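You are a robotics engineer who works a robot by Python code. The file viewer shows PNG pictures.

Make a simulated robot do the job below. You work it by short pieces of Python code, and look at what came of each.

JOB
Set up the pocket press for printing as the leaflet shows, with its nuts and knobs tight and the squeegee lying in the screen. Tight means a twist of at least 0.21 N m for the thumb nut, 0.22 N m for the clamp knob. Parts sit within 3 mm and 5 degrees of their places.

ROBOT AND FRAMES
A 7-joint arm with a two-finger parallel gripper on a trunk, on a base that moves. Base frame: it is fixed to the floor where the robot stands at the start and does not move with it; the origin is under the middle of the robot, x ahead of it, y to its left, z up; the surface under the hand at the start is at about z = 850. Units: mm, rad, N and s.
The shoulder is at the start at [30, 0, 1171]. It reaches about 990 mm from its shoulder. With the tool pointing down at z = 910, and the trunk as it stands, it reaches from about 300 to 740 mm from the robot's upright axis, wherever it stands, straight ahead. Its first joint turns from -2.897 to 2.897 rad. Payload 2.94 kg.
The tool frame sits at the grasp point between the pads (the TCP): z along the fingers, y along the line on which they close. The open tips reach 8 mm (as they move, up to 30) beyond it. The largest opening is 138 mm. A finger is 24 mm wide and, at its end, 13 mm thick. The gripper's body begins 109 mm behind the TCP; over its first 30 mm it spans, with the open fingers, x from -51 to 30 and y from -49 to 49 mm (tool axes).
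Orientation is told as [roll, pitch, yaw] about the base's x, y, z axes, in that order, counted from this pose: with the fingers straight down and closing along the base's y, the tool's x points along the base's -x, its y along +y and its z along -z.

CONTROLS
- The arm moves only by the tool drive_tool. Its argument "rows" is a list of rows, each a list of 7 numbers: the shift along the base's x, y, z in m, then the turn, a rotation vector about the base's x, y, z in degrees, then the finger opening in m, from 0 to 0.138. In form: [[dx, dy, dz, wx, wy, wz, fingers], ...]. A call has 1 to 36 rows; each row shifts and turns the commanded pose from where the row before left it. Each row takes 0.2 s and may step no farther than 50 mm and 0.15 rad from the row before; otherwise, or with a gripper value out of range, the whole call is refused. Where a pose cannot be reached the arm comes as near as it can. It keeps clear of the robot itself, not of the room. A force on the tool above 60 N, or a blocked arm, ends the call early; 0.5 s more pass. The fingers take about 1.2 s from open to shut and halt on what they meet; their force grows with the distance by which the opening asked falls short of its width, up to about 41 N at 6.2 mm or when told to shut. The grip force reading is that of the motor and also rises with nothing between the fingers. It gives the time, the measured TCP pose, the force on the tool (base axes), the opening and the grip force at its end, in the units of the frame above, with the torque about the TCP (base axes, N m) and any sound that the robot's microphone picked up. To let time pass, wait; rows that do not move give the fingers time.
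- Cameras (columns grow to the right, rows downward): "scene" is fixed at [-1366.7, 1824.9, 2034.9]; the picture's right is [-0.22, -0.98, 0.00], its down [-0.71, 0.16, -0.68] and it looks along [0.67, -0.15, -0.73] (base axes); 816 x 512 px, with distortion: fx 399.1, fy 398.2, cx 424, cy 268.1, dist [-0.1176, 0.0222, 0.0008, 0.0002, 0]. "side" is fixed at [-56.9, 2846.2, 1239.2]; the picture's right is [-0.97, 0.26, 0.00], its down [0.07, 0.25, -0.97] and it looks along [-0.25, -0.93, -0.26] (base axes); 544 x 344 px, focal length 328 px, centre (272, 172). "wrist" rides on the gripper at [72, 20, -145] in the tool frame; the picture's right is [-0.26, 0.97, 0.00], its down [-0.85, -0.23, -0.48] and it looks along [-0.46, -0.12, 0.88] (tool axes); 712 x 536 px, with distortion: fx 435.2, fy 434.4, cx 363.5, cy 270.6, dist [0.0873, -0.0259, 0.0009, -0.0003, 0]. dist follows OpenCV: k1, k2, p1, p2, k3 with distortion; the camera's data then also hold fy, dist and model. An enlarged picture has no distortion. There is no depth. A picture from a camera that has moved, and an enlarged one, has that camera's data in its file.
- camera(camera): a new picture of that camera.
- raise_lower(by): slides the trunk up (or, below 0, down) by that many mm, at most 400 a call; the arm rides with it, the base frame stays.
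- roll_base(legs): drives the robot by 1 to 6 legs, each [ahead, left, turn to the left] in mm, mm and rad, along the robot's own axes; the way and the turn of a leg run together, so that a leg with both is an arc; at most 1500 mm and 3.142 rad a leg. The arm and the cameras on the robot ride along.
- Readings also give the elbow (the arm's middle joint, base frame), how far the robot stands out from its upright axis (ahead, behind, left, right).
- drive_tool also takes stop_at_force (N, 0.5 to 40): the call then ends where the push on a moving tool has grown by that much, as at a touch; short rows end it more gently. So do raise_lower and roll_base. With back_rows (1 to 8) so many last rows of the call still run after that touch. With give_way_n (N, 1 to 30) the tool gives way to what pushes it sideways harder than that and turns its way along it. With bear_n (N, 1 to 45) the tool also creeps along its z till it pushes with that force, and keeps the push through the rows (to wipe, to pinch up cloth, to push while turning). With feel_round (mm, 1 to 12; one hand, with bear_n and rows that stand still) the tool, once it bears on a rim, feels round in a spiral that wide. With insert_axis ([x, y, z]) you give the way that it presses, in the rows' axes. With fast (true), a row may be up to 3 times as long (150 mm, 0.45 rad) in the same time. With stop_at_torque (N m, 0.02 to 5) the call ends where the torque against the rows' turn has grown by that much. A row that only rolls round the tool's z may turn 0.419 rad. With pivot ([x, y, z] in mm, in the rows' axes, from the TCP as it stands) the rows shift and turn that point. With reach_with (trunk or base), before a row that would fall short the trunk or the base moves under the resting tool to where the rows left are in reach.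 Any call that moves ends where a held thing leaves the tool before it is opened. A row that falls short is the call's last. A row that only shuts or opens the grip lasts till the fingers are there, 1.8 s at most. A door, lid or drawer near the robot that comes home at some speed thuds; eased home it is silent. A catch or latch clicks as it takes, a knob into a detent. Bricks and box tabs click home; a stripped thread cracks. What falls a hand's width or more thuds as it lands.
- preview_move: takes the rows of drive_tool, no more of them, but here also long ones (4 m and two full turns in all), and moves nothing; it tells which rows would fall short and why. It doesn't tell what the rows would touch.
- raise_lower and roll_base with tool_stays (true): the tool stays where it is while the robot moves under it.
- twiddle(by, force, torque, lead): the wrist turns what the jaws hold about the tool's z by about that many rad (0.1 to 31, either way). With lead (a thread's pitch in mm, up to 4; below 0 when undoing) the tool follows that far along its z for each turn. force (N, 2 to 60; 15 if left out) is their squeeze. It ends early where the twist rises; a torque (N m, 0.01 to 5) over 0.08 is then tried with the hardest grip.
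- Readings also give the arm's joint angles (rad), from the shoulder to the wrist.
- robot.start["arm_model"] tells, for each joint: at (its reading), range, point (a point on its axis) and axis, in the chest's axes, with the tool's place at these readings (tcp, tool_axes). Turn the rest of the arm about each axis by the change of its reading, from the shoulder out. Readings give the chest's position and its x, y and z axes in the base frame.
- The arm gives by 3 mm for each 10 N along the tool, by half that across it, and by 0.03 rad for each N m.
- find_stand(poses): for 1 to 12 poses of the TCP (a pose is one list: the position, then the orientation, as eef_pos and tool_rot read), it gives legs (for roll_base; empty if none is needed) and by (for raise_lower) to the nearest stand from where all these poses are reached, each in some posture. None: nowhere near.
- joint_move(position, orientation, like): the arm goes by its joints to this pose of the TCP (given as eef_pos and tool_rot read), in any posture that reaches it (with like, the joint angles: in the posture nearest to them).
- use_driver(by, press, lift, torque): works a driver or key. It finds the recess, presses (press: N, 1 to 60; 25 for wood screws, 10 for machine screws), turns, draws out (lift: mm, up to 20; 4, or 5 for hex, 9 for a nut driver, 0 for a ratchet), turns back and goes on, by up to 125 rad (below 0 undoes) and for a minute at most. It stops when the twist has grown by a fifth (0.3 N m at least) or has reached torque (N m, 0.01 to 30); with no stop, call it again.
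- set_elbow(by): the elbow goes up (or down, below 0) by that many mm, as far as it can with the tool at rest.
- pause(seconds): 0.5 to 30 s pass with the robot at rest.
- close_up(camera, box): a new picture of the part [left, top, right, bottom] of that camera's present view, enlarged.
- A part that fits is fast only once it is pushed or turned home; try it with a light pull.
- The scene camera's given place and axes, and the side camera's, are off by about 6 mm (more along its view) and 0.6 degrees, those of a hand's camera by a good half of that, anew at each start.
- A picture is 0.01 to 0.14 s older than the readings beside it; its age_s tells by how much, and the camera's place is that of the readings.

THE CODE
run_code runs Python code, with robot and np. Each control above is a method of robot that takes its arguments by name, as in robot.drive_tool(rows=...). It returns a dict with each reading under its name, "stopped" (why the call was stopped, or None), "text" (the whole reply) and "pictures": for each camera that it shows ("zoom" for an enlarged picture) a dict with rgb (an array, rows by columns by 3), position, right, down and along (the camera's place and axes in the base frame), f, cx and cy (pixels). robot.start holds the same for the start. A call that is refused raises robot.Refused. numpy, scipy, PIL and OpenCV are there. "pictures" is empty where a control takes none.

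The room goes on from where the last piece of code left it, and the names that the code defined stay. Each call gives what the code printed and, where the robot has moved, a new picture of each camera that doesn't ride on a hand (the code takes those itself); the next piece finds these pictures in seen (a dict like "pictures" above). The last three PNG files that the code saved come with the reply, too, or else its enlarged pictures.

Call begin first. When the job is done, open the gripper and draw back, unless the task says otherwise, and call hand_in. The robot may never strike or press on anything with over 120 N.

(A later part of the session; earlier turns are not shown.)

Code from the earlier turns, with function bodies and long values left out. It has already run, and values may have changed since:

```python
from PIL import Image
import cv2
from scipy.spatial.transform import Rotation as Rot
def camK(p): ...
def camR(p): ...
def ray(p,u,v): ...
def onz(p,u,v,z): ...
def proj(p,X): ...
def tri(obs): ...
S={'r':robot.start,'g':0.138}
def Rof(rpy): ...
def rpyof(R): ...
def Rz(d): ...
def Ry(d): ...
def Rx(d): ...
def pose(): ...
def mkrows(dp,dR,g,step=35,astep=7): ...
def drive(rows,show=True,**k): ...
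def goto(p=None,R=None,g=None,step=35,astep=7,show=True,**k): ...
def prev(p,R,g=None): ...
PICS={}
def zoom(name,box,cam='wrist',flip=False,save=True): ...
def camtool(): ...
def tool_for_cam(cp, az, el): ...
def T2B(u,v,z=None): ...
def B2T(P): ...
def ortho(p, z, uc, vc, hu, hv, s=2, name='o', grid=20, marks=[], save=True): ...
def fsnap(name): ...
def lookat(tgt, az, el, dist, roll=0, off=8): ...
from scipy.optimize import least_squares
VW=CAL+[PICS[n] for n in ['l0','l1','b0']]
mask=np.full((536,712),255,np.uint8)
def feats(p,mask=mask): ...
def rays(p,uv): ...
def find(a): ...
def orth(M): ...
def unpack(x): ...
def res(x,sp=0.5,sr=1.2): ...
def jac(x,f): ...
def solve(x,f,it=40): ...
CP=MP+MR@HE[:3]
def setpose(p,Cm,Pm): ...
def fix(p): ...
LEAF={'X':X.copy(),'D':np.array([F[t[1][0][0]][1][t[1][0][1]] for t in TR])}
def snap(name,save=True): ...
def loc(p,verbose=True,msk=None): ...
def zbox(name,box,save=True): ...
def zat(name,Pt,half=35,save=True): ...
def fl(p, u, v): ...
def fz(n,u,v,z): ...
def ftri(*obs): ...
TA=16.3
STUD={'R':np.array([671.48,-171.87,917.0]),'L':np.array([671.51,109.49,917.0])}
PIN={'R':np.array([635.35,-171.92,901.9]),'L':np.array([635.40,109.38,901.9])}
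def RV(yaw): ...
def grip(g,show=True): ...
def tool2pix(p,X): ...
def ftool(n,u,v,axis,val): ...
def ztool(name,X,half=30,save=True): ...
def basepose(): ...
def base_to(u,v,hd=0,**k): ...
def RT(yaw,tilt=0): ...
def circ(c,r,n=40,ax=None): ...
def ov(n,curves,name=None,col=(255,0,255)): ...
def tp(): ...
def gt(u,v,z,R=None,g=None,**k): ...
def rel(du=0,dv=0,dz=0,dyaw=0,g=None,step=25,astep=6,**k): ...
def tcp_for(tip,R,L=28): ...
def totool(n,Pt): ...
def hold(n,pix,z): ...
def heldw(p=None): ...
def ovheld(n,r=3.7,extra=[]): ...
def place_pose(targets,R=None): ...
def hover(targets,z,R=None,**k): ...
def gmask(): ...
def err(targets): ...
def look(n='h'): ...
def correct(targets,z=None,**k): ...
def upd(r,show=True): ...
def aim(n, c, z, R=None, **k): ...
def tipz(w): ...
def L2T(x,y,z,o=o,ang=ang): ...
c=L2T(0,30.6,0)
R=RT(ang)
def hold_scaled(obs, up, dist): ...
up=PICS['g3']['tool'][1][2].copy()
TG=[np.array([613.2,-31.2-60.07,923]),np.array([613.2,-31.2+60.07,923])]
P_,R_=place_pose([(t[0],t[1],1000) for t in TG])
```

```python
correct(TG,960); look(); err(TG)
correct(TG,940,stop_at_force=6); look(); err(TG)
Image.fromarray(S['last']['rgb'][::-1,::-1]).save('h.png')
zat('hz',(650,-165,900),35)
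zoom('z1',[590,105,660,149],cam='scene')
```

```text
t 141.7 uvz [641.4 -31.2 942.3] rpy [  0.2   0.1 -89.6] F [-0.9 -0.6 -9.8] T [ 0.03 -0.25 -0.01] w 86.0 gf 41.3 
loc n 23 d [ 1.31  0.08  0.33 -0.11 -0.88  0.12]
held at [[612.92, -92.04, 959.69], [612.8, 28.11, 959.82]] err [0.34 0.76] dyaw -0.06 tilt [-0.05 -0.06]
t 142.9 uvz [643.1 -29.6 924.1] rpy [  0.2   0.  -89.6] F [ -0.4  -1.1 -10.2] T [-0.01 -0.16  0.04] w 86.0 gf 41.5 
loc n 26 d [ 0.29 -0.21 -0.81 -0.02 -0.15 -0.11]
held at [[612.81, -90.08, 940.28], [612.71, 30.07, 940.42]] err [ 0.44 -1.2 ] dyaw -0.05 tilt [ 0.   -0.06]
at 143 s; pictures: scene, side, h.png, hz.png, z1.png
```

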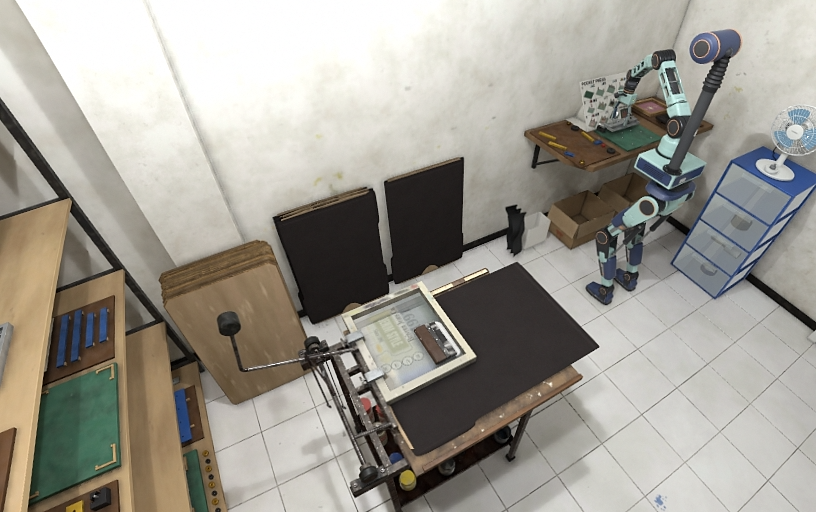

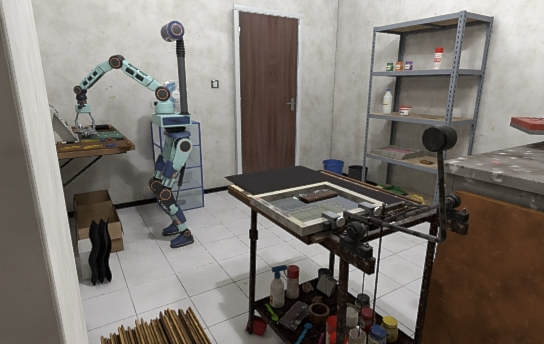

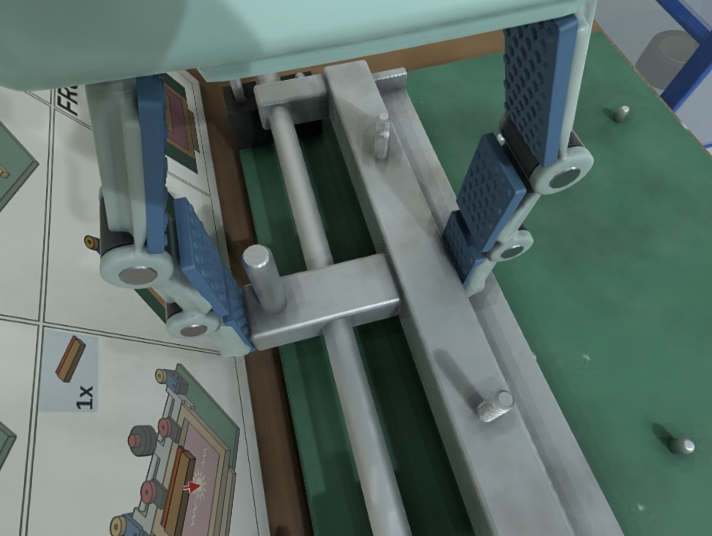

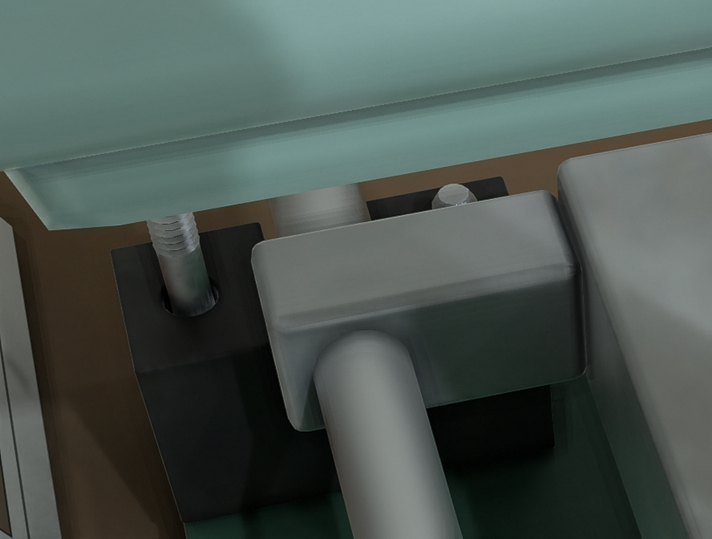

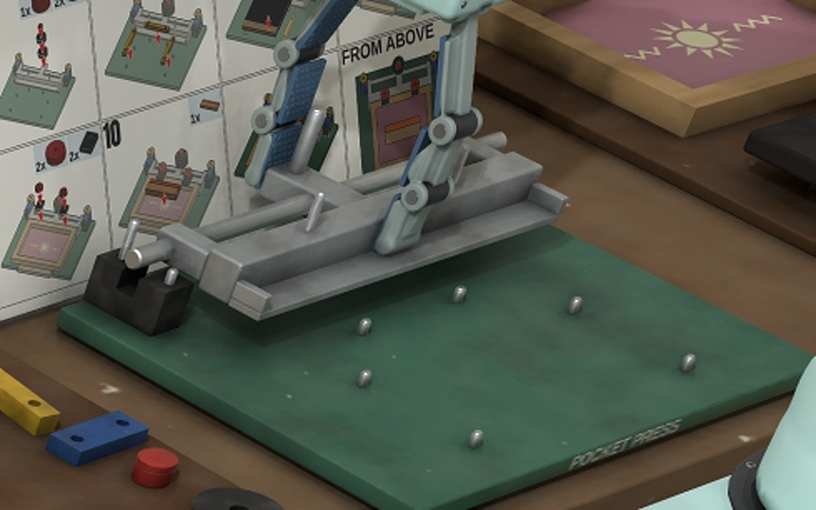

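```python
rel(du=0.4,dv=-1.0,dz=-2)
look(); err(TG)
r=rel(dz=-19,step=2,stop_at_force=7)
look(); err(TG)
zat('hz',(650,-165,900),35)
zoom('z1',[590,105,660,149],cam='scene')
```

```text
t 143.4 uvz [643.  -31.9 921.6] rpy [  0.2   0.1 -89.6] F [ 0.5  0.2 -9.7] T [-0.03 -0.2  -0.01] w 86.0 gf 40.4 
loc n 20 d [ 1.26 -0.51  0.07 -0.52 -0.76 -0.04]
held at [[613.01, -91.71, 938.18], [612.93, 28.44, 938.26]] err [0.23 0.43] dyaw -0.04 tilt [ 0.01 -0.04]
t 146.1 uvz [643.7 -31.7 907.6] rpy [  0.1   0.  -89.6] F [-0.2  1.  -7.7] T [-0.05 -0.15 -0.01] w 86.0 gf 41.0 STOP
   > stopped in row 10: the force on the tool changed by as much as was asked
loc n 23 d [ 0.65  0.05 -0.41 -0.19 -0.31  0.2 ]
held at [[613.62, -91.43, 923.87], [613.5, 28.72, 923.88]] err [-0.36  0.16] dyaw -0.05 tilt [ 0.06 -0.  ]
at 146 s; pictures: scene, side, hz.png, z1.png
```

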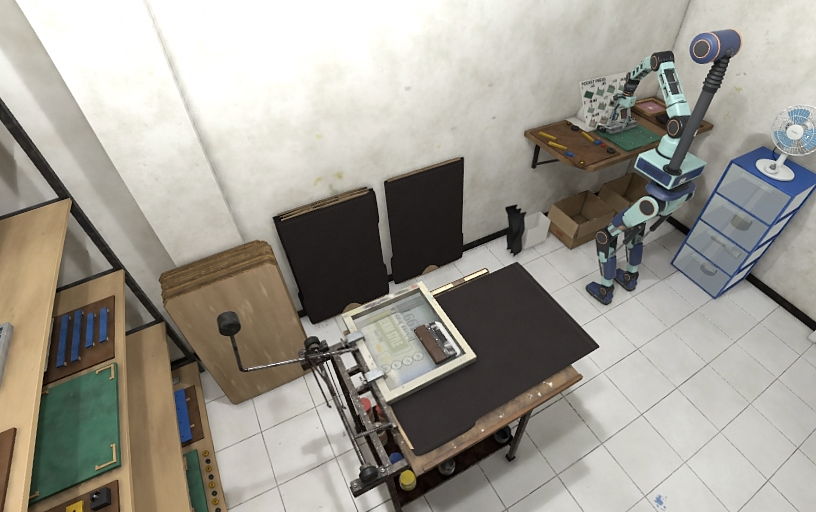

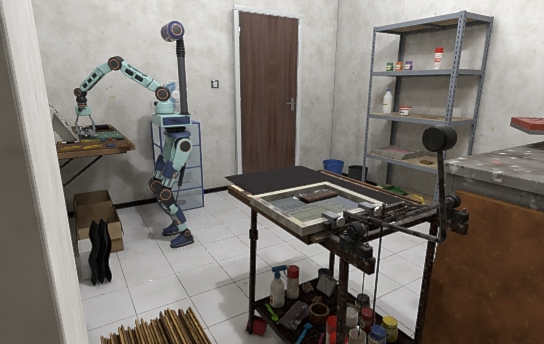

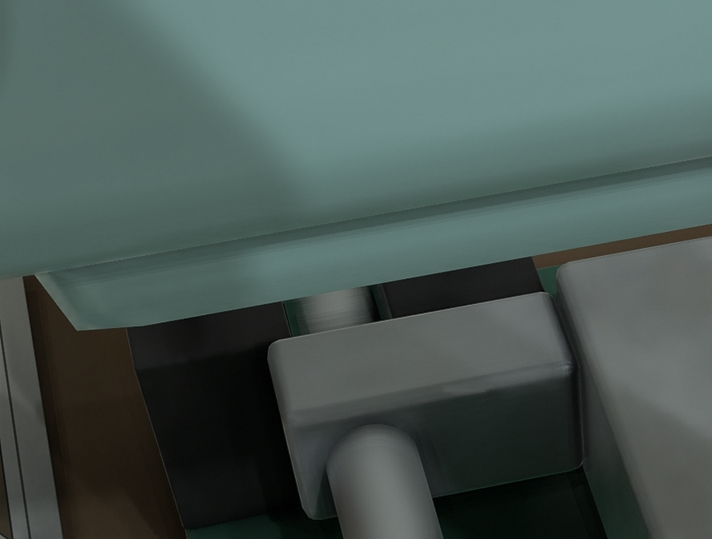

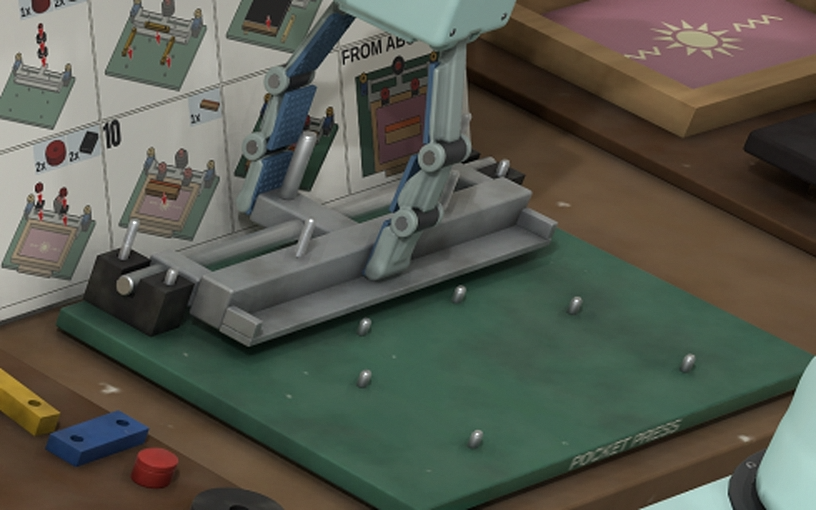

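```python
rel(dz=-2,step=0.7); upd(robot.pause(seconds=0.6))
look(); err(TG)
grip(0.094)
rel(dz=25,step=6,stop_at_force=5); rel(du=-20,dz=70,step=20)
p,R=lookat((640,-30,890),0,65,330,0,off=10)
goto(p,R,0.138); loc(snap('m0'))
zat('m0L',(640,90,895),45); zat('m0R',(640,-150,895),45)
```

```text
t 146.8 uvz [643.7 -31.6 907.5] rpy [  0.    0.  -89.8] F [-0.3  0.9 -4.9] T [-0.17 -0.04 -0.09] w 86.0 gf 41.1 
t 147.4 uvz [643.7 -31.6 907.5] rpy [  0.    0.  -89.8] F [-0.7  0.4 -3.1] T [ 0.04 -0.05 -0.05] w 86.0 gf 41.3 
   > mean force: [-0.46, 0.22, -3.09]
loc: few 18
held at [[612.83, -91.07, 924.27], [612.92, 29.08, 924.32]] err [ 0.33 -0.2 ] dyaw 0.04 tilt [ 0.17 -0.02]
t 149.3 uvz [644.5 -30.4 906.4] rpy [  0.    0.  -89.7] F [-0.   1.4 -0.1] T [-0.05  0.01  0.03] w 94.3 gf 0.0 
   > mean force: [-0.13, 0.25, -0.89]
t 150.8 uvz [644.3 -30.7 929.1] rpy [  0.1   0.  -89.7] F [ 0.4  0.9 -0.6] T [ 0.02 -0.03  0.04] w 94.3 gf 0.1 
t 152.0 uvz [ 623.   -31.6 1000.7] rpy [  0.2   0.  -90.3] F [0.2 0.3 0.2] T [-0.02 -0.01  0.01] w 94.3 gf 0.1 
t 155.7 uvz [ 593.6  -30.3 1054.1] rpy [-1.9 -6.4 15.7] F [ 0.4  0.4 -0.1] T [-0.    0.03 -0.01] w 137.8 gf 0.1 
loc n 200 d [-0.28  0.39 -0.09  0.46  0.63  1.06]
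at 156 s; pictures: scene, side, m0.png, m0L.png, m0R.png
```

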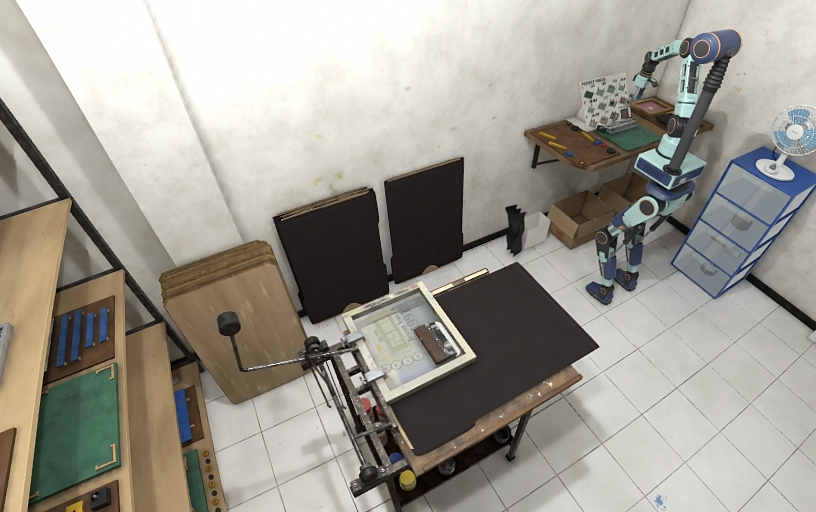

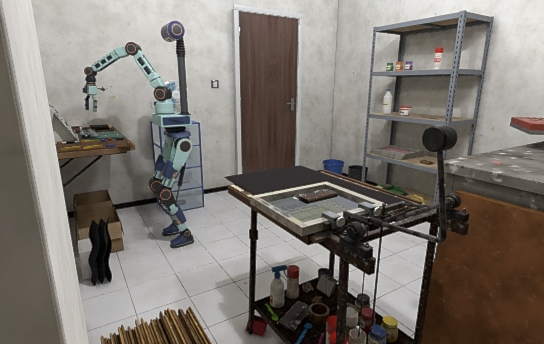

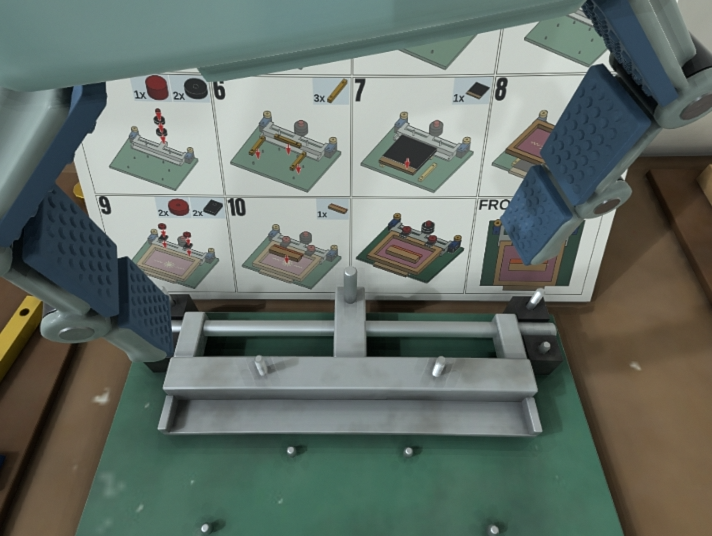

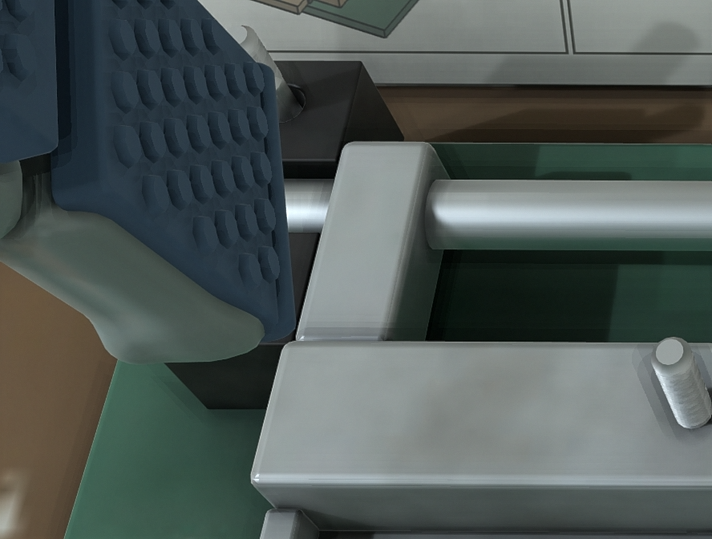

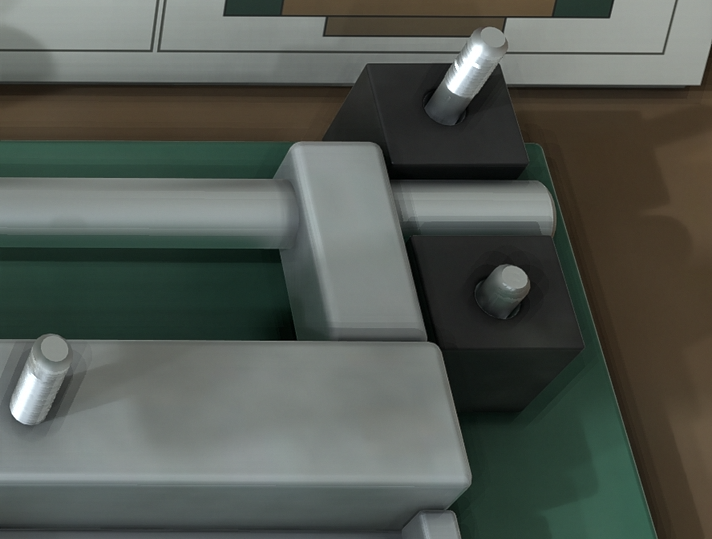

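```python
print('capA',ftri(('g0',475,361),('g1',329,471),('g3',626,297)),ftri(('g0',521,361),('g1',345,536),('g3',698,273)))
print('capB',ftri(('g0',162,369),('g1b',429,3),('g2',134,509)),ftri(('g0',175,413),('g1b',331,40)))
print('stop1',ftri(('g0',480,225),('g1',536,450)),ftri(('g0',477,312),('g1',399,461),('g3',588,220)))
print('wt',ftri(('g0',473,150),('g1',648,421),('k0',517,435)),'nut',ftri(('k0',500,339),('k1',472,311),('g0',473,95)))
R=RT(90)
gt(555,232,945,R,0.042)
snap('n0'); zat('n0z',(555,232,870),35)
```

```text
capA (array([557.7 , 249.37, 868.55]), array([0.4, 0.6, 0.4])) (array([557.94, 214.1 , 869.47]), array([0.5, 0.5, 0.4]))
capB (array([552.98, 494.46, 868.94]), array([0.3, 1.1, 0.3])) (array([520.44, 479.87, 868.68]), array([0., 0.]))
stop1 (array([677.  , 232.09, 868.99]), array([0.8, 1.3])) (array([597.21, 243.76, 870.71]), array([0.8, 0.7, 0.7]))
wt (array([751.72, 231.91, 872.95]), array([0.3, 1. , 0.8])) nut (array([812.46, 227.44, 876.04]), array([0.3, 0.4, 0.5]))
t 158.3 uvz [552.1 232.3 945.2] rpy [ 0.1  0.2 89.9] F [-0.3  0.1  0.7] T [-0.02 -0.02 -0.01] w 41.5 gf 0.0
at 158 s; pictures: scene, side, n0.png, n0z.png
```

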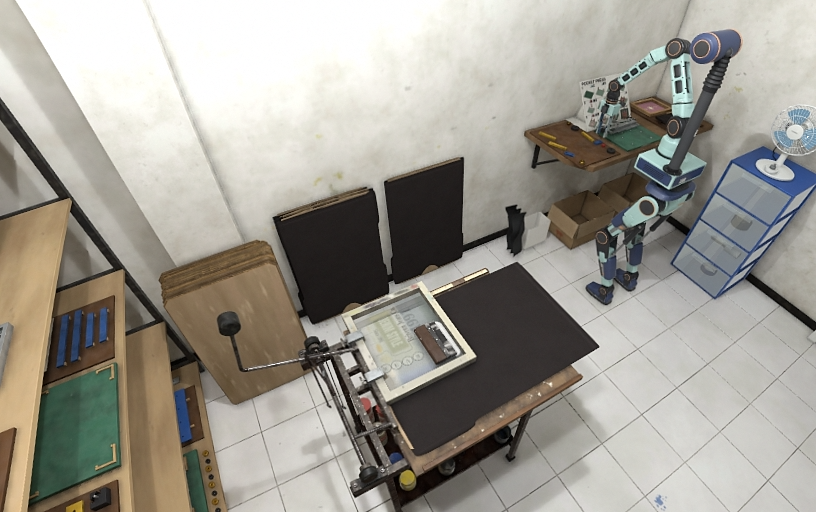

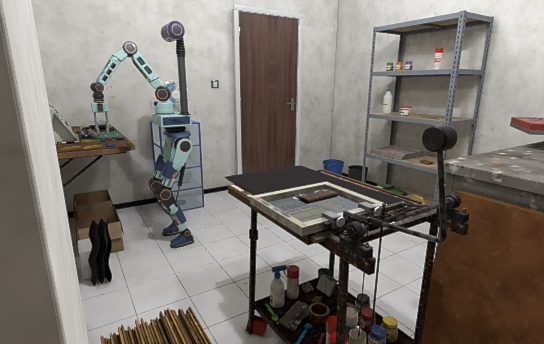

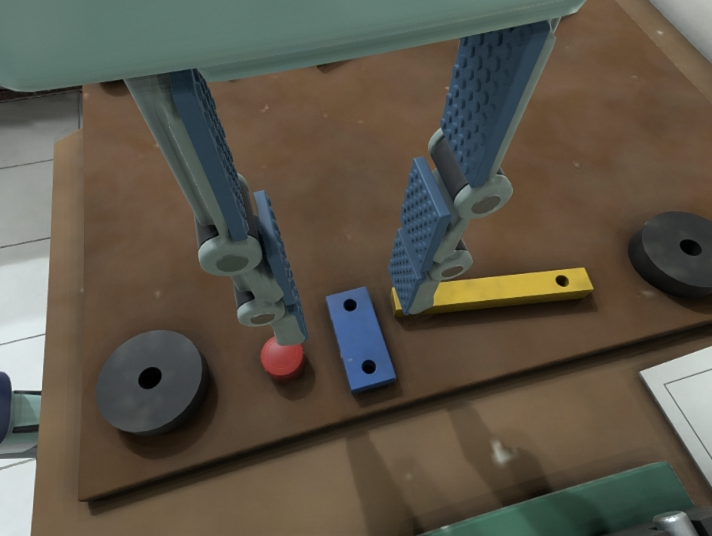

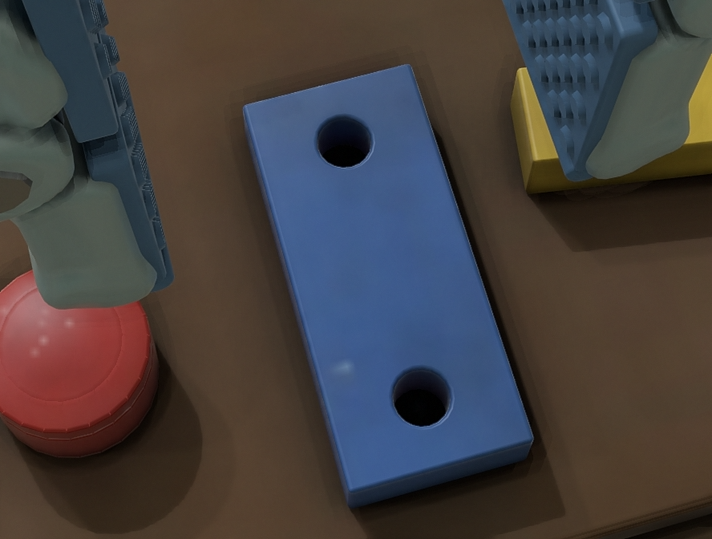

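```python
a,b=fz('n0z',345,141,869),fz('n0z',422,397,869); print(a,b,np.linalg.norm(a-b))
c=(a+b)/2; yaw=np.degrees(np.arctan2(*(a-b)[[1,0]])); print(yaw)
R=RT(yaw-90)
gt(c[0]-4,c[1],935,R,0.068)
snap('n1',save=False); zat('n1z',c,35); ov('n1z',[circ(a,3.7),circ(b,3.7)])
aim('n1',(c[0]-4,c[1]),897,R)
r=rel(dz=-14,step=1.5,stop_at_force=4)
snap('n2',save=False); print(B2T(S['last']['tool'][0]),tipz(68))
```

```text
[558.72 250.3  869.  ] [558.71 214.02 869.  ] 36.283955684190836
89.97904331223155
t 161.4 uvz [556.5 232.7 934.4] rpy [ 0.3 -0.1 -0.3] F [-0.9 -0.7  0.1] T [0.02 0.04 0.  ] w 68.1 gf 0.4 
t 162.8 uvz [554.3 232.4 897.1] rpy [-0.5 -0.5 -0.1] F [-0.7  0.6  1. ] T [ 0.02 -0.02 -0.03] w 68.1 gf 0.1 
t 165.2 uvz [555.2 231.7 889.1] rpy [-0.3 -0.2 -0. ] F [0.8 0.4 1.7] T [ 0.02 -0.05 -0.02] w 68.1 gf 0.6 STOP
   > stopped in row 9: the force on the tool changed by as much as was asked
[554.28 231.65 888.47] 26.8432190384565
at 165 s; pictures: scene, side, n1z.png
```

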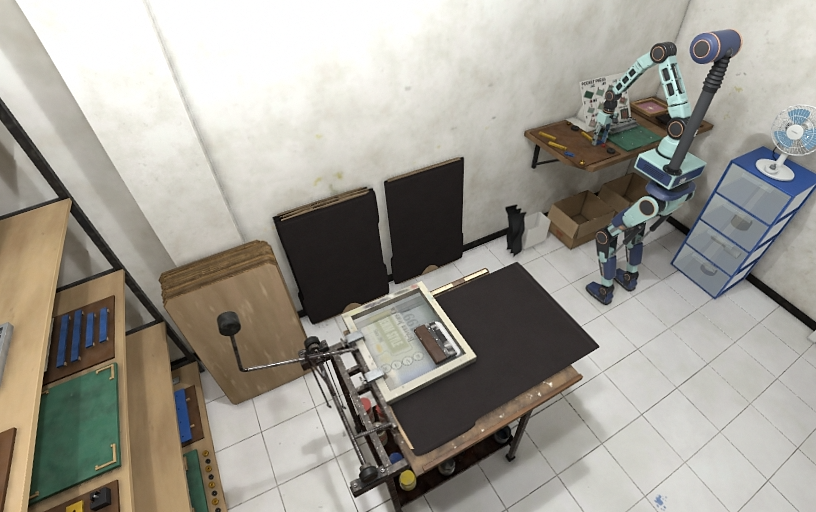

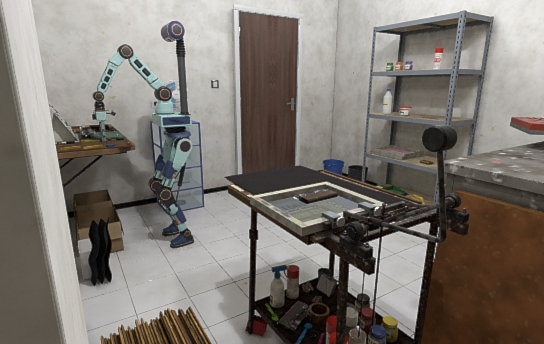

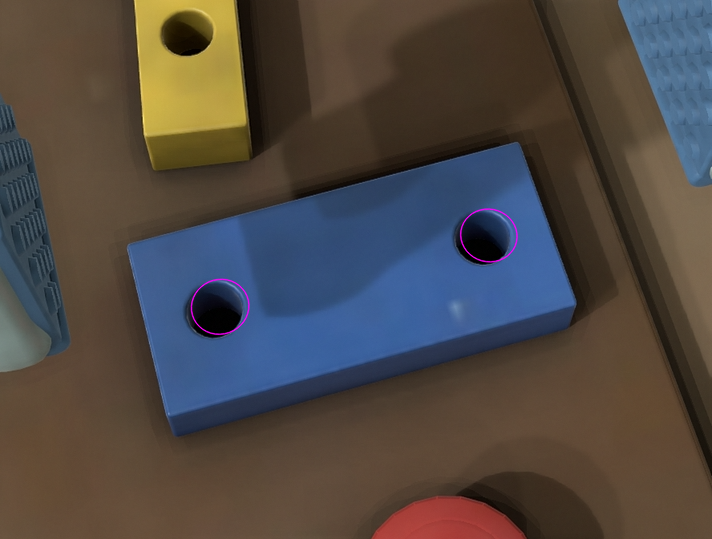

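```python
rel(dz=3.2); grip(0.058); grip(0.04)
snap('n3',save=False); ztool('n3z',(-4,0,22),26)
```

```text
t 165.7 uvz [554.5 232.  891.3] rpy [-0.4 -0.3 -0.1] F [-0.8  0.  -0.2] T [0.   0.   0.02] w 68.1 gf 0.1 
t 166.3 uvz [554.6 232.  891.3] rpy [-0.5 -0.3  0.4] F [ 0.1 -0.  -0.4] T [ 0.   -0.02  0.  ] w 58.1 gf 0.1 
   > mean force: [-0.07, -0.12, -0.15]
t 167.0 uvz [554.6 232.  891.4] rpy [-0.5 -0.3  0.4] F [-0.6  0.5  0.6] T [-0.04  0.02  0.02] w 54.2 gf 40.8 
   > mean force: [0.15, 0.17, 0.2]
at 167 s; pictures: scene, side, n3z.png
```

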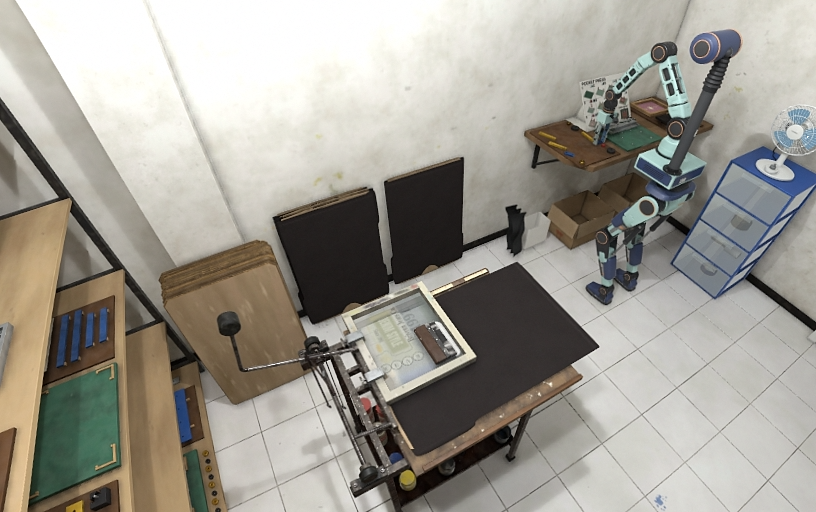

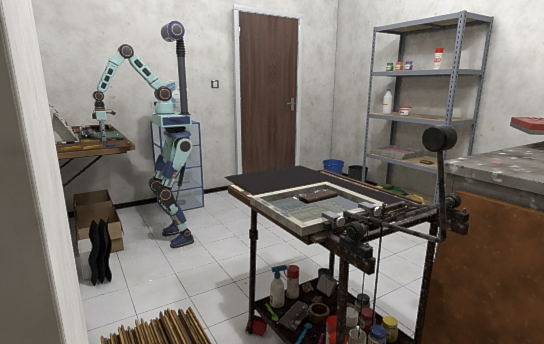

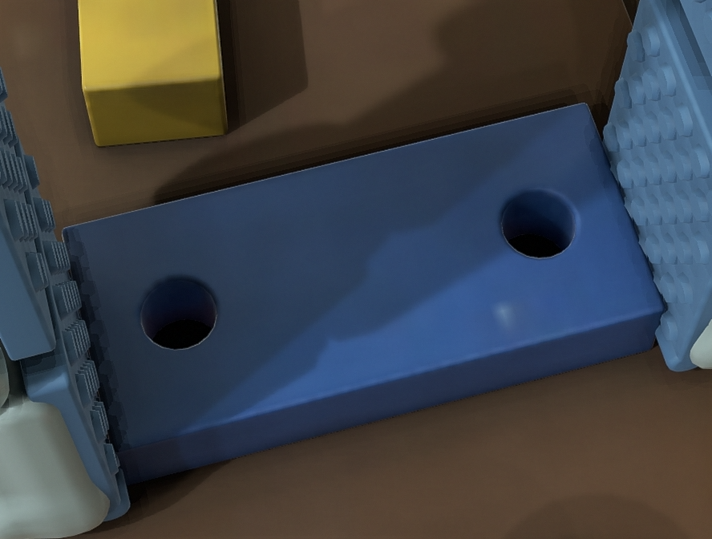

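```python
hold('n3z',[(179,312.5),(538,223)],869.5)
rel(dz=8,step=4); rel(dz=90)
snap('n4',save=False); ztool('n4z',(-4,0,22),26); ovheld('n4z')
TG=[STUD['L'],PIN['L']]
P_,R_=place_pose([(t[0],t[1],965) for t in TG])
gt(600,150,995,R_)
hover(TG,945,step=15)
look(); err(TG); correct(TG,932); look(); err(TG)
zat('hz',(653,109,915),38); ovheld('hz',extra=[circ(t,2) for t in TG])
```

```text
held [[ -3.87  17.42  21.6 ]
 [ -4.06 -18.54  21.87]] up [-0.01 -0.01 -1.  ] world [array([558.11, 249.42, 869.5 ]), array([558.53, 213.45, 869.5 ])] 35.964870257500046
t 167.7 uvz [554.6 231.2 897.2] rpy [-0.5 -0.3  0.4] F [-0.5 -0.2 -0.2] T [-0.01  0.01  0.  ] w 54.2 gf 40.3 
t 169.0 uvz [556.  231.4 989.7] rpy [-0.5 -0.3  0.4] F [-0.7  0.5 -1.4] T [0.03 0.03 0.04] w 54.2 gf 40.9 
t 171.9 uvz [597.2 149.5 994.1] rpy [ -0.1  -0.1 -90.6] F [ 0.  -0.2 -0.6] T [ 0.03  0.03 -0.02] w 54.2 gf 40.8 
t 173.3 uvz [654.9 114.1 966.7] rpy [ -0.3  -0.1 -90. ] F [-0.4 -0.2  0.9] T [0.   0.01 0.  ] w 54.2 gf 40.9 
loc n 23 d [ 0.15 -0.02 -0.15 -0.12  0.1   0.07]
held at [[672.96, 110.05, 944.82], [637.0, 109.88, 944.74]] err [-1.52 -0.53] dyaw -0.09 tilt [-0.13 -0.21]
t 174.0 uvz [654.  113.8 952.4] rpy [ -0.6  -0.5 -90.1] F [ 0.7 -0.6  1.3] T [ 0.02 -0.04  0.01] w 54.2 gf 40.4 
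loc: few 19
held at [[671.68, 109.67, 931.74], [635.71, 109.5, 931.84]] err [-0.24 -0.15] dyaw -0.10 tilt [0.15 0.23]
at 174 s; pictures: scene, side, n4z.png, hz.png
```

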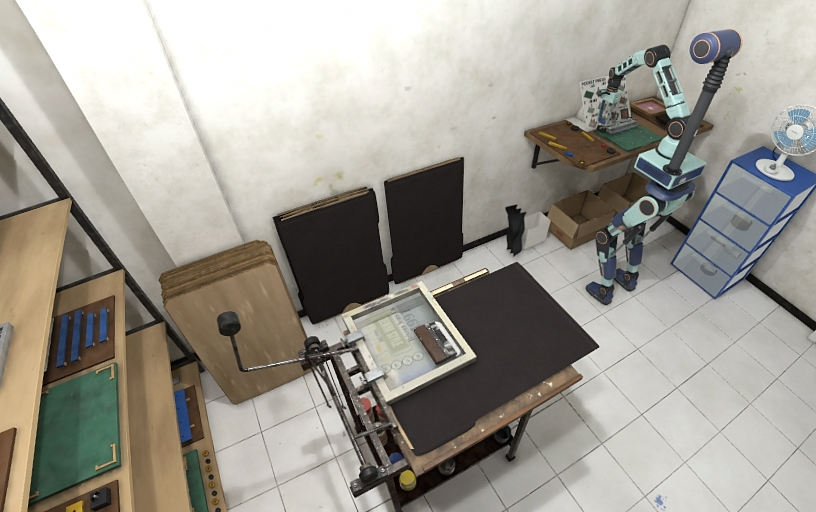

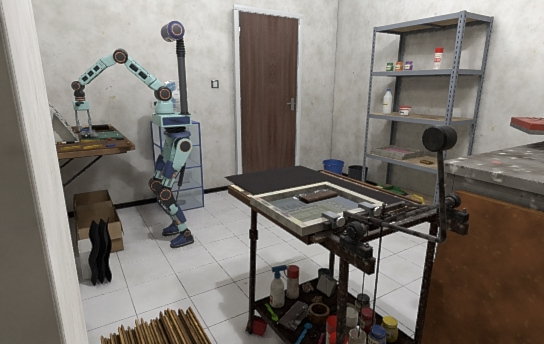

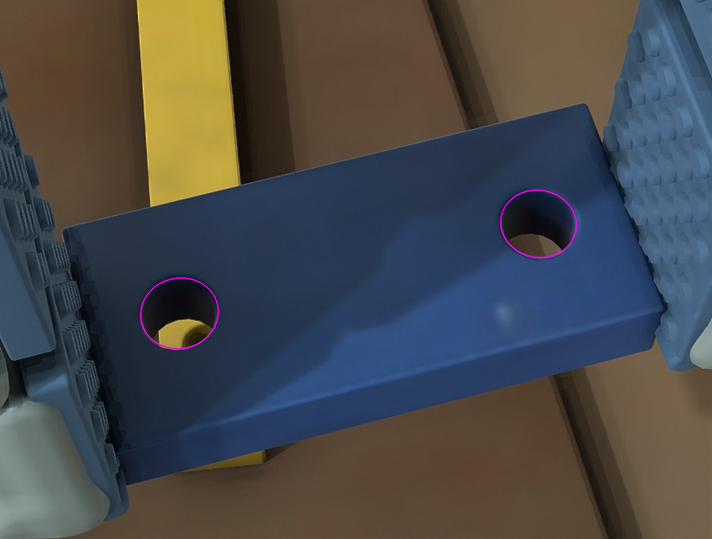

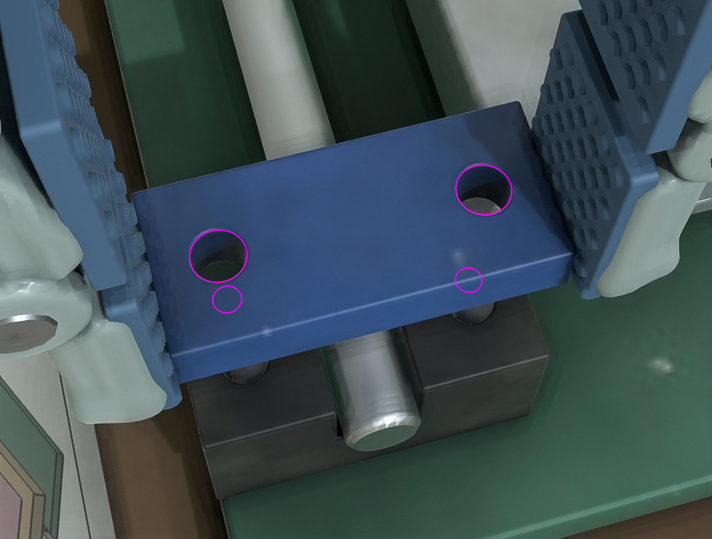

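```python
r=rel(dz=-15,step=2.5,stop_at_force=5)
look(); err(TG)
if not r['stopped']:
    r=rel(dz=-18,step=2.5,stop_at_force=6)
    look(); err(TG)
zat('hz',(653,109,900),32)
```

```text
t 175.4 uvz [654.1 112.4 947.3] rpy [ -0.5  -0.5 -90.1] F [0.6 0.3 0.6] T [ 0.01 -0.01 -0.01] w 54.2 gf 40.7 STOP
   > stopped in row 5: the force on the tool changed by as much as was asked
loc n 21 d [ 0.77  0.49  0.16  0.18 -0.5   0.03]
held at [[672.81, 108.98, 926.94], [636.85, 108.82, 926.94]] err [-1.37  0.53] dyaw -0.09 tilt [-0.   0.2]
at 175 s; pictures: scene, side, hz.png
```

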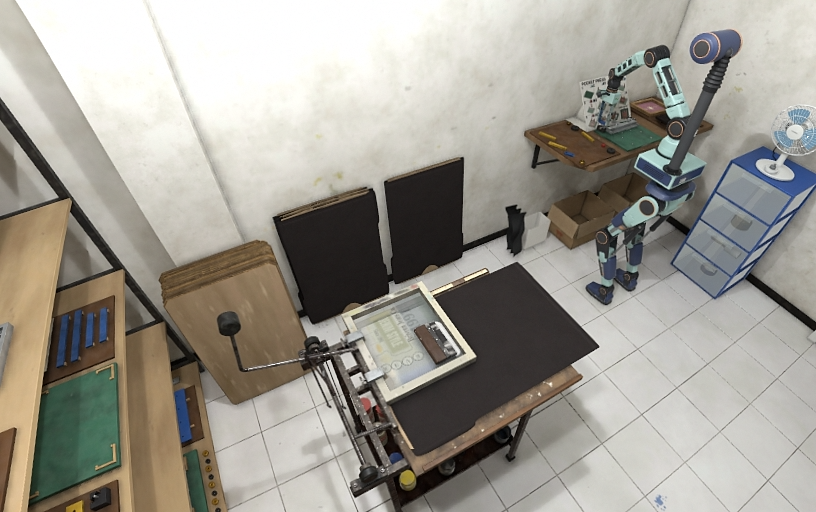

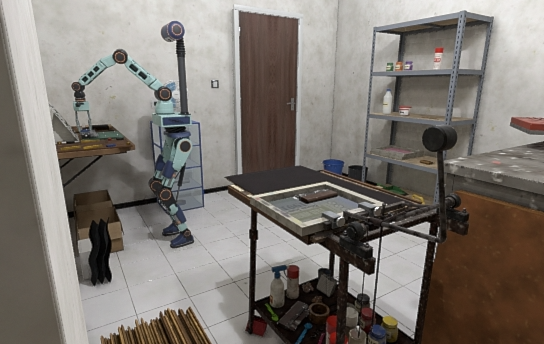

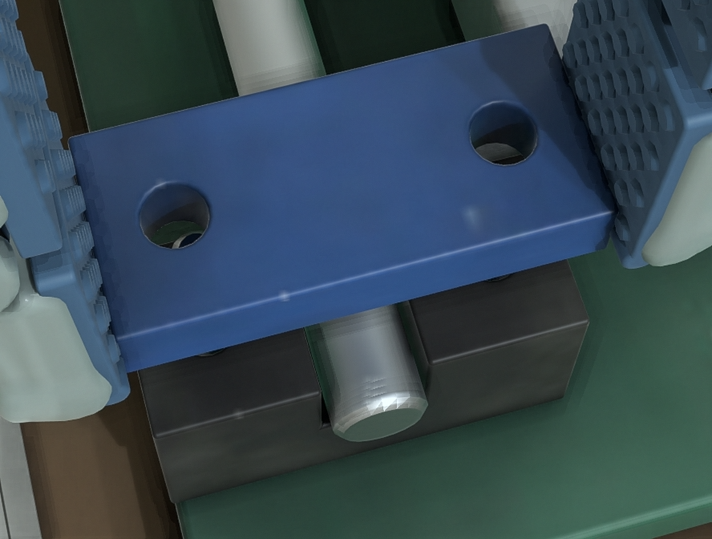

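```python
XT=B2T(LEAF['X']); sel=XT[:,2]>875
for _ in range(5):
    cen=XT[sel].mean(0); nrm_=np.linalg.svd(XT[sel]-cen)[2][2]; dd=(XT-cen)@nrm_; sel=np.abs(dd)<max(0.6,2.5*dd[sel].std())
print(cen,nrm_,sel.sum(),dd[sel].std())
if nrm_[0]>0: nrm_=-nrm_
ex=np.cross([0,0,1.],nrm_); ex/=np.linalg.norm(ex); ey=np.cross(ex,nrm_)  # ex: right, ey: down
LS=1.6; LW,LH=int(460*LS),int(330*LS)
lo=cen-((cen[1]+28)/ex[1])*ex; lo=lo+((852-lo[2])/ey[2])*ey; print(lo,ex,ey)
LO=lo-230*ex-320*ey
jj,ii=np.meshgrid(np.arange(LW),np.arange(LH)); LG=(LO+jj.reshape(-1,1)/LS*ex+ii.reshape(-1,1)/LS*ey)@Rz(TA).T
def lwarp(p,msk):
    q=proj(p,LG).astype(np.float32); g=cv2.cvtColor(p['rgb'],cv2.COLOR_RGB2GRAY).astype(np.float32)
    im=cv2.remap(g,q[:,0].reshape(LH,LW),q[:,1].reshape(LH,LW),cv2.INTER_CUBIC)
    m=cv2.remap(msk,q[:,0].reshape(LH,LW),q[:,1].reshape(LH,LW),cv2.INTER_NEAREST)
    return im,m>0
st=[]
for p in VW:
    im,m=lwarp(p,mask); im=im/np.percentile(im[m],85); im[~m]=np.nan; st.append(im)
import warnings; warnings.simplefilter('ignore')
LT=np.nan_to_num(np.nanmedian(st,0),nan=1.0).astype(np.float32)
Image.fromarray(np.clip(LT*200,0,255).astype(np.uint8)).save('lt.png')
mm=np.zeros((LH,LW),np.uint8); mm[int(32*LS):int(313*LS),int(28*LS):int(432*LS)]=255
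LC=cv2.goodFeaturesToTrack(LT,500,0.02,9,mask=mm,blockSize=7).reshape(-1,2).round().astype(int); print(len(LC))
def loc(p,verbose=True,msk=None):
    Cm=camR(p).T;Pm=p['position'].copy()
    im,m=lwarp(p,gmask()); m=cv2.erode(m.astype(np.uint8),np.ones((27,27)))>0
    Xs=[];q=[];h=10;s=7
    for x,y in LC:
        if not m[y,x] or min(x,y)<h+s or x>=LW-h-s or y>=LH-h-s: continue
        c=cv2.matchTemplate(im[y-h-s:y+h+s+1,x-h-s:x+h+s+1],LT[y-h:y+h+1,x-h:x+h+1],cv2.TM_CCOEFF_NORMED)
        _,mx,_,(a,b)=cv2.minMaxLoc(c)
        if mx<0.88 or a in(0,2*s) or b in(0,2*s): continue
        w=c[b-1:b+2,a-1:a+2]; gx=(w[1,2]-w[1,0])/2;gy=(w[2,1]-w[0,1])/2
        Hs=np.array([[w[1,2]+w[1,0]-2*w[1,1],(w[2,2]+w[0,0]-w[0,2]-w[2,0])/4],[0,w[2,1]+w[0,1]-2*w[1,1]]]);Hs[1,0]=Hs[0,1]
        if np.linalg.det(Hs)<1e-5: continue
        dx,dy=-np.linalg.solve(Hs,[gx,gy])
        if max(abs(dx),abs(dy))>1: continue
        Xs.append(LO+x/LS*ex+y/LS*ey); q.append(LO+(x+a-s+dx)/LS*ex+(y+b-s+dy)/LS*ey)
    if len(q)<10:
        print('loc: few',len(q)); return p
    Xs=np.array(Xs)@Rz(TA).T; c=(np.array(q)@Rz(TA).T-Pm)@Cm; n=c[:,:2]/c[:,2:]
    def f(x):
        c=(Xs-Pm-x[:3])@(Rot.from_rotvec(x[3:]/1000).as_matrix()@Cm)
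        e=(c[:,:2]/c[:,2:]-n)*435/0.4; nn=np.linalg.norm(e,axis=1,keepdims=True)+1e-9
        e=e*np.sqrt(np.log1p(nn**2/2)*2)/nn
        return np.r_[e.ravel(),x[:3]/0.7,x[3:]/0.9]
    so=least_squares(f,np.zeros(6)); x=so.x
    setpose(p,Rot.from_rotvec(x[3:]/1000).as_matrix()@Cm,Pm+x[:3])
    if verbose: print('loc n',len(q),'d',B2T(x[:3]),x[3:],'res %.2f'%(0.4*np.median(np.abs(so.fun[:-6]))))
    return p
look(); err(TG); look(); err(TG)
```

```text
[752.06 -47.6  947.19] [ 0.87 -0.   -0.5 ] 456 0.5392902541802808
[696.91 -27.97 852.  ] [-0. -1.  0.] [-0.5   0.   -0.87]
386
loc n 47 d [1.2  0.51 0.19] [-0.37  0.29  0.07] res 0.06
held at [[672.98, 109.19, 927.0], [637.01, 109.03, 927.03]] err [-1.54  0.32] dyaw -0.09 tilt [0.05 0.22]
loc n 47 d [1.19 0.51 0.19] [-0.35  0.28  0.07] res 0.05
held at [[672.98, 109.2, 927.0], [637.01, 109.03, 927.03]] err [-1.54  0.32] dyaw -0.09 tilt [0.05 0.22]
at 175 s; pictures: lt.png
```

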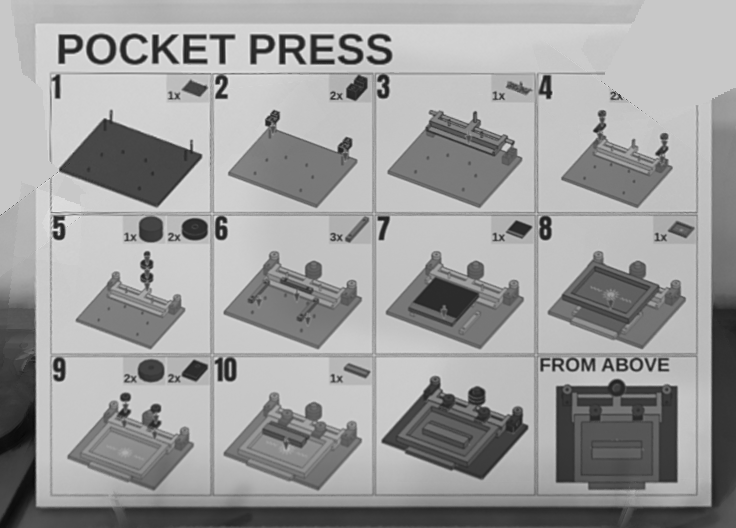

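```python
def settle(TG,z,tol=0.45,n=4):
    for i in range(n):
        look(); d,dy,up=err(TG)
        if np.linalg.norm(d[:2])<tol and abs(dy)<0.6 and abs(heldw()[0][:,2].mean()-z)<2: return True
        if i<n-1: correct(TG,z,show=False)
    return False
settle(TG,929)
r=rel(dz=-12,step=2,stop_at_force=5)
look(); err(TG)
if not r['stopped']:
    r=rel(dz=-18,step=2.5,stop_at_force=6)
    look(); err(TG)
zat('hz',(653,109,900),32)
```

```text
loc n 47 d [1.19 0.51 0.19] [-0.35  0.29  0.08] res 0.06
held at [[672.98, 109.2, 927.0], [637.01, 109.03, 927.03]] err [-1.54  0.32] dyaw -0.09 tilt [0.05 0.22]
loc n 46 d [ 1.34  0.73 -0.35] [-0.19 -0.28  0.18] res 0.06
held at [[670.53, 109.32, 928.33], [634.56, 109.15, 928.61]] err [0.91 0.2 ] dyaw -0.09 tilt [0.45 0.03]
loc n 45 d [ 1.37  0.89 -0.24] [ 0.06  0.03 -0.2 ] res 0.06
held at [[672.23, 109.8, 929.44], [636.26, 109.63, 929.32]] err [-0.79 -0.28] dyaw -0.10 tilt [-0.19 -0.2 ]
loc n 49 d [ 0.65  0.19 -0.09] [-0.1   0.61  0.15] res 0.05
held at [[670.73, 109.2, 929.37], [634.76, 109.35, 929.37]] err [0.71 0.16] dyaw 0.42 tilt [0.   0.22]
t 178.5 uvz [653.2 114.4 938.9] rpy [ -0.5  -0.5 -90.6] F [-0.2 -0.3  0.2] T [-0.01  0.    0.  ] w 54.2 gf 40.7 
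loc n 42 d [ 0.39  0.22 -1.08] [-0.14  0.4   0.45] res 0.07
held at [[671.0, 110.02, 916.28], [635.04, 110.18, 916.31]] err [ 0.44 -0.67] dyaw 0.43 tilt [0.06 0.22]
t 180.8 uvz [652.2 113.6 925.8] rpy [ -0.5  -0.5 -90.6] F [-0.4  0.2  0.9] T [ 0.01 -0.   -0.02] w 54.2 gf 41.2 STOP
   > stopped in row 8: the force on the tool changed by as much as was asked
loc n 39 d [ 1.06 -0.03 -0.71] [-0.42  0.06  0.24] res 0.08
held at [[670.73, 109.66, 903.97], [634.76, 109.81, 904.0]] err [ 0.71 -0.3 ] dyaw 0.40 tilt [0.05 0.17]
at 181 s; pictures: scene, side, hz.png
```

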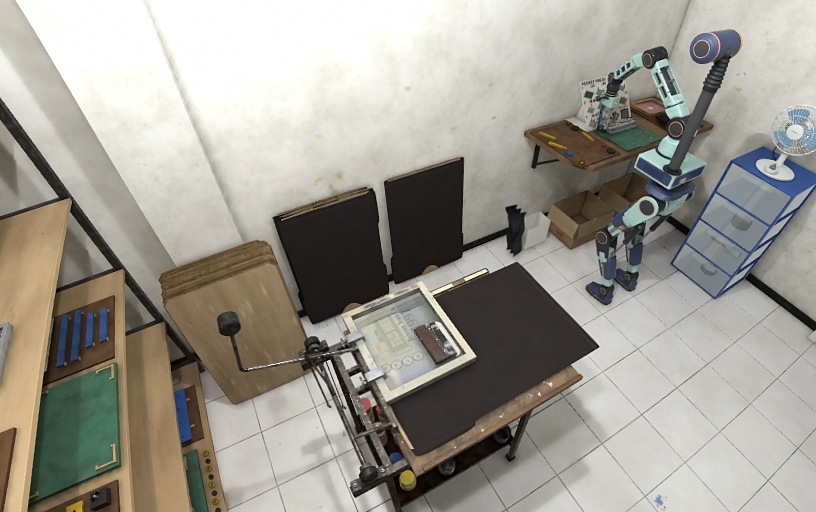

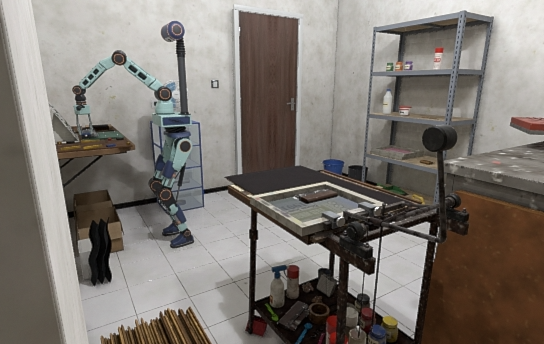

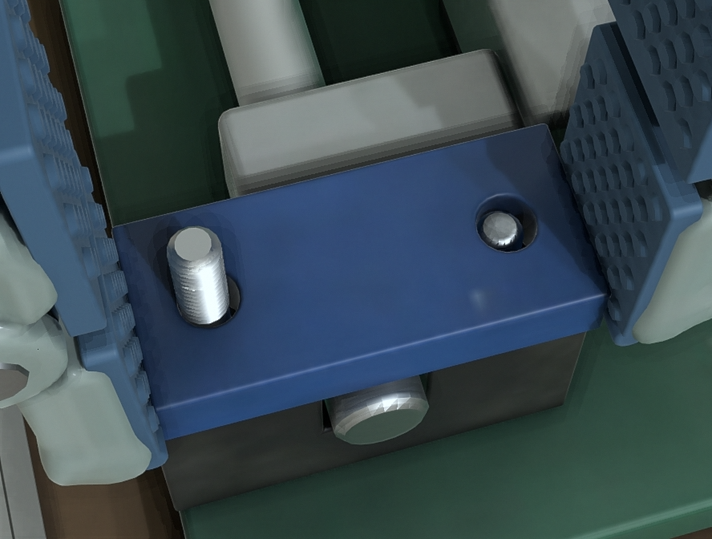

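```python
def correct(targets,z=None,gain=0.55,**k):
    W,up=heldw(); zz=W[:,2].mean() if z is None else z
    P1,R1=place_pose([(t[0],t[1],zz) for t in targets],S['last']['tool'][1]); P0_,R0_=S['last']['tool']
    d=P1-P0_; h=np.linalg.norm(d[:2]); d[:2]*=max(gain,(h-0.7)/max(h,1e-6))
    rv=Rot.from_matrix(R1@R0_.T).as_rotvec(degrees=True)
    rv=np.where(np.abs(rv)<0.3,0,rv-0.2*np.sign(rv))
    return drive(mkrows(d,Rot.from_rotvec(rv,degrees=True).as_matrix(),S['g'],8,3),**k)
grip(0.062); rel(dz=30,step=8,stop_at_force=5); rel(du=-30,dz=40)
R=RT(-65.9)
gt(537,487,990,R,0.068); gt(537,487,935,R)
snap('n1'); zat('n1z',(537,487,869.5),35)
```

```text
t 181.8 uvz [652.2 113.6 925.8] rpy [ -0.5  -0.5 -90.6] F [ 0.1 -0.2  0.1] T [ 0.01  0.01 -0.01] w 61.6 gf 0.1 
   > mean force: [-0.25, -0.13, 0.24]
t 183.4 uvz [653.2 114.4 955.7] rpy [ -0.5  -0.5 -90.6] F [-0.2 -0.6  0.2] T [-0.05 -0.02 -0.03] w 61.6 gf 0.2 
t 184.3 uvz [623.  113.2 995.1] rpy [ -0.3  -0.6 -90.6] F [0.1 0.5 0.1] T [-0.04  0.05  0.  ] w 61.6 gf 0.1 
t 186.9 uvz [537.6 487.3 989.4] rpy [ -0.5  -0.4 -65.7] F [ 0.3  0.1 -0.3] T [ 0.01 -0.   -0.01] w 67.7 gf 0.1 
t 187.8 uvz [536.7 485.2 936.2] rpy [  0.5   0.3 -65.9] F [-0.   0.2  0. ] T [-0.    0.03 -0.02] w 67.7 gf 0.0
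at 188 s; pictures: scene, side, n1.png, n1z.png
```

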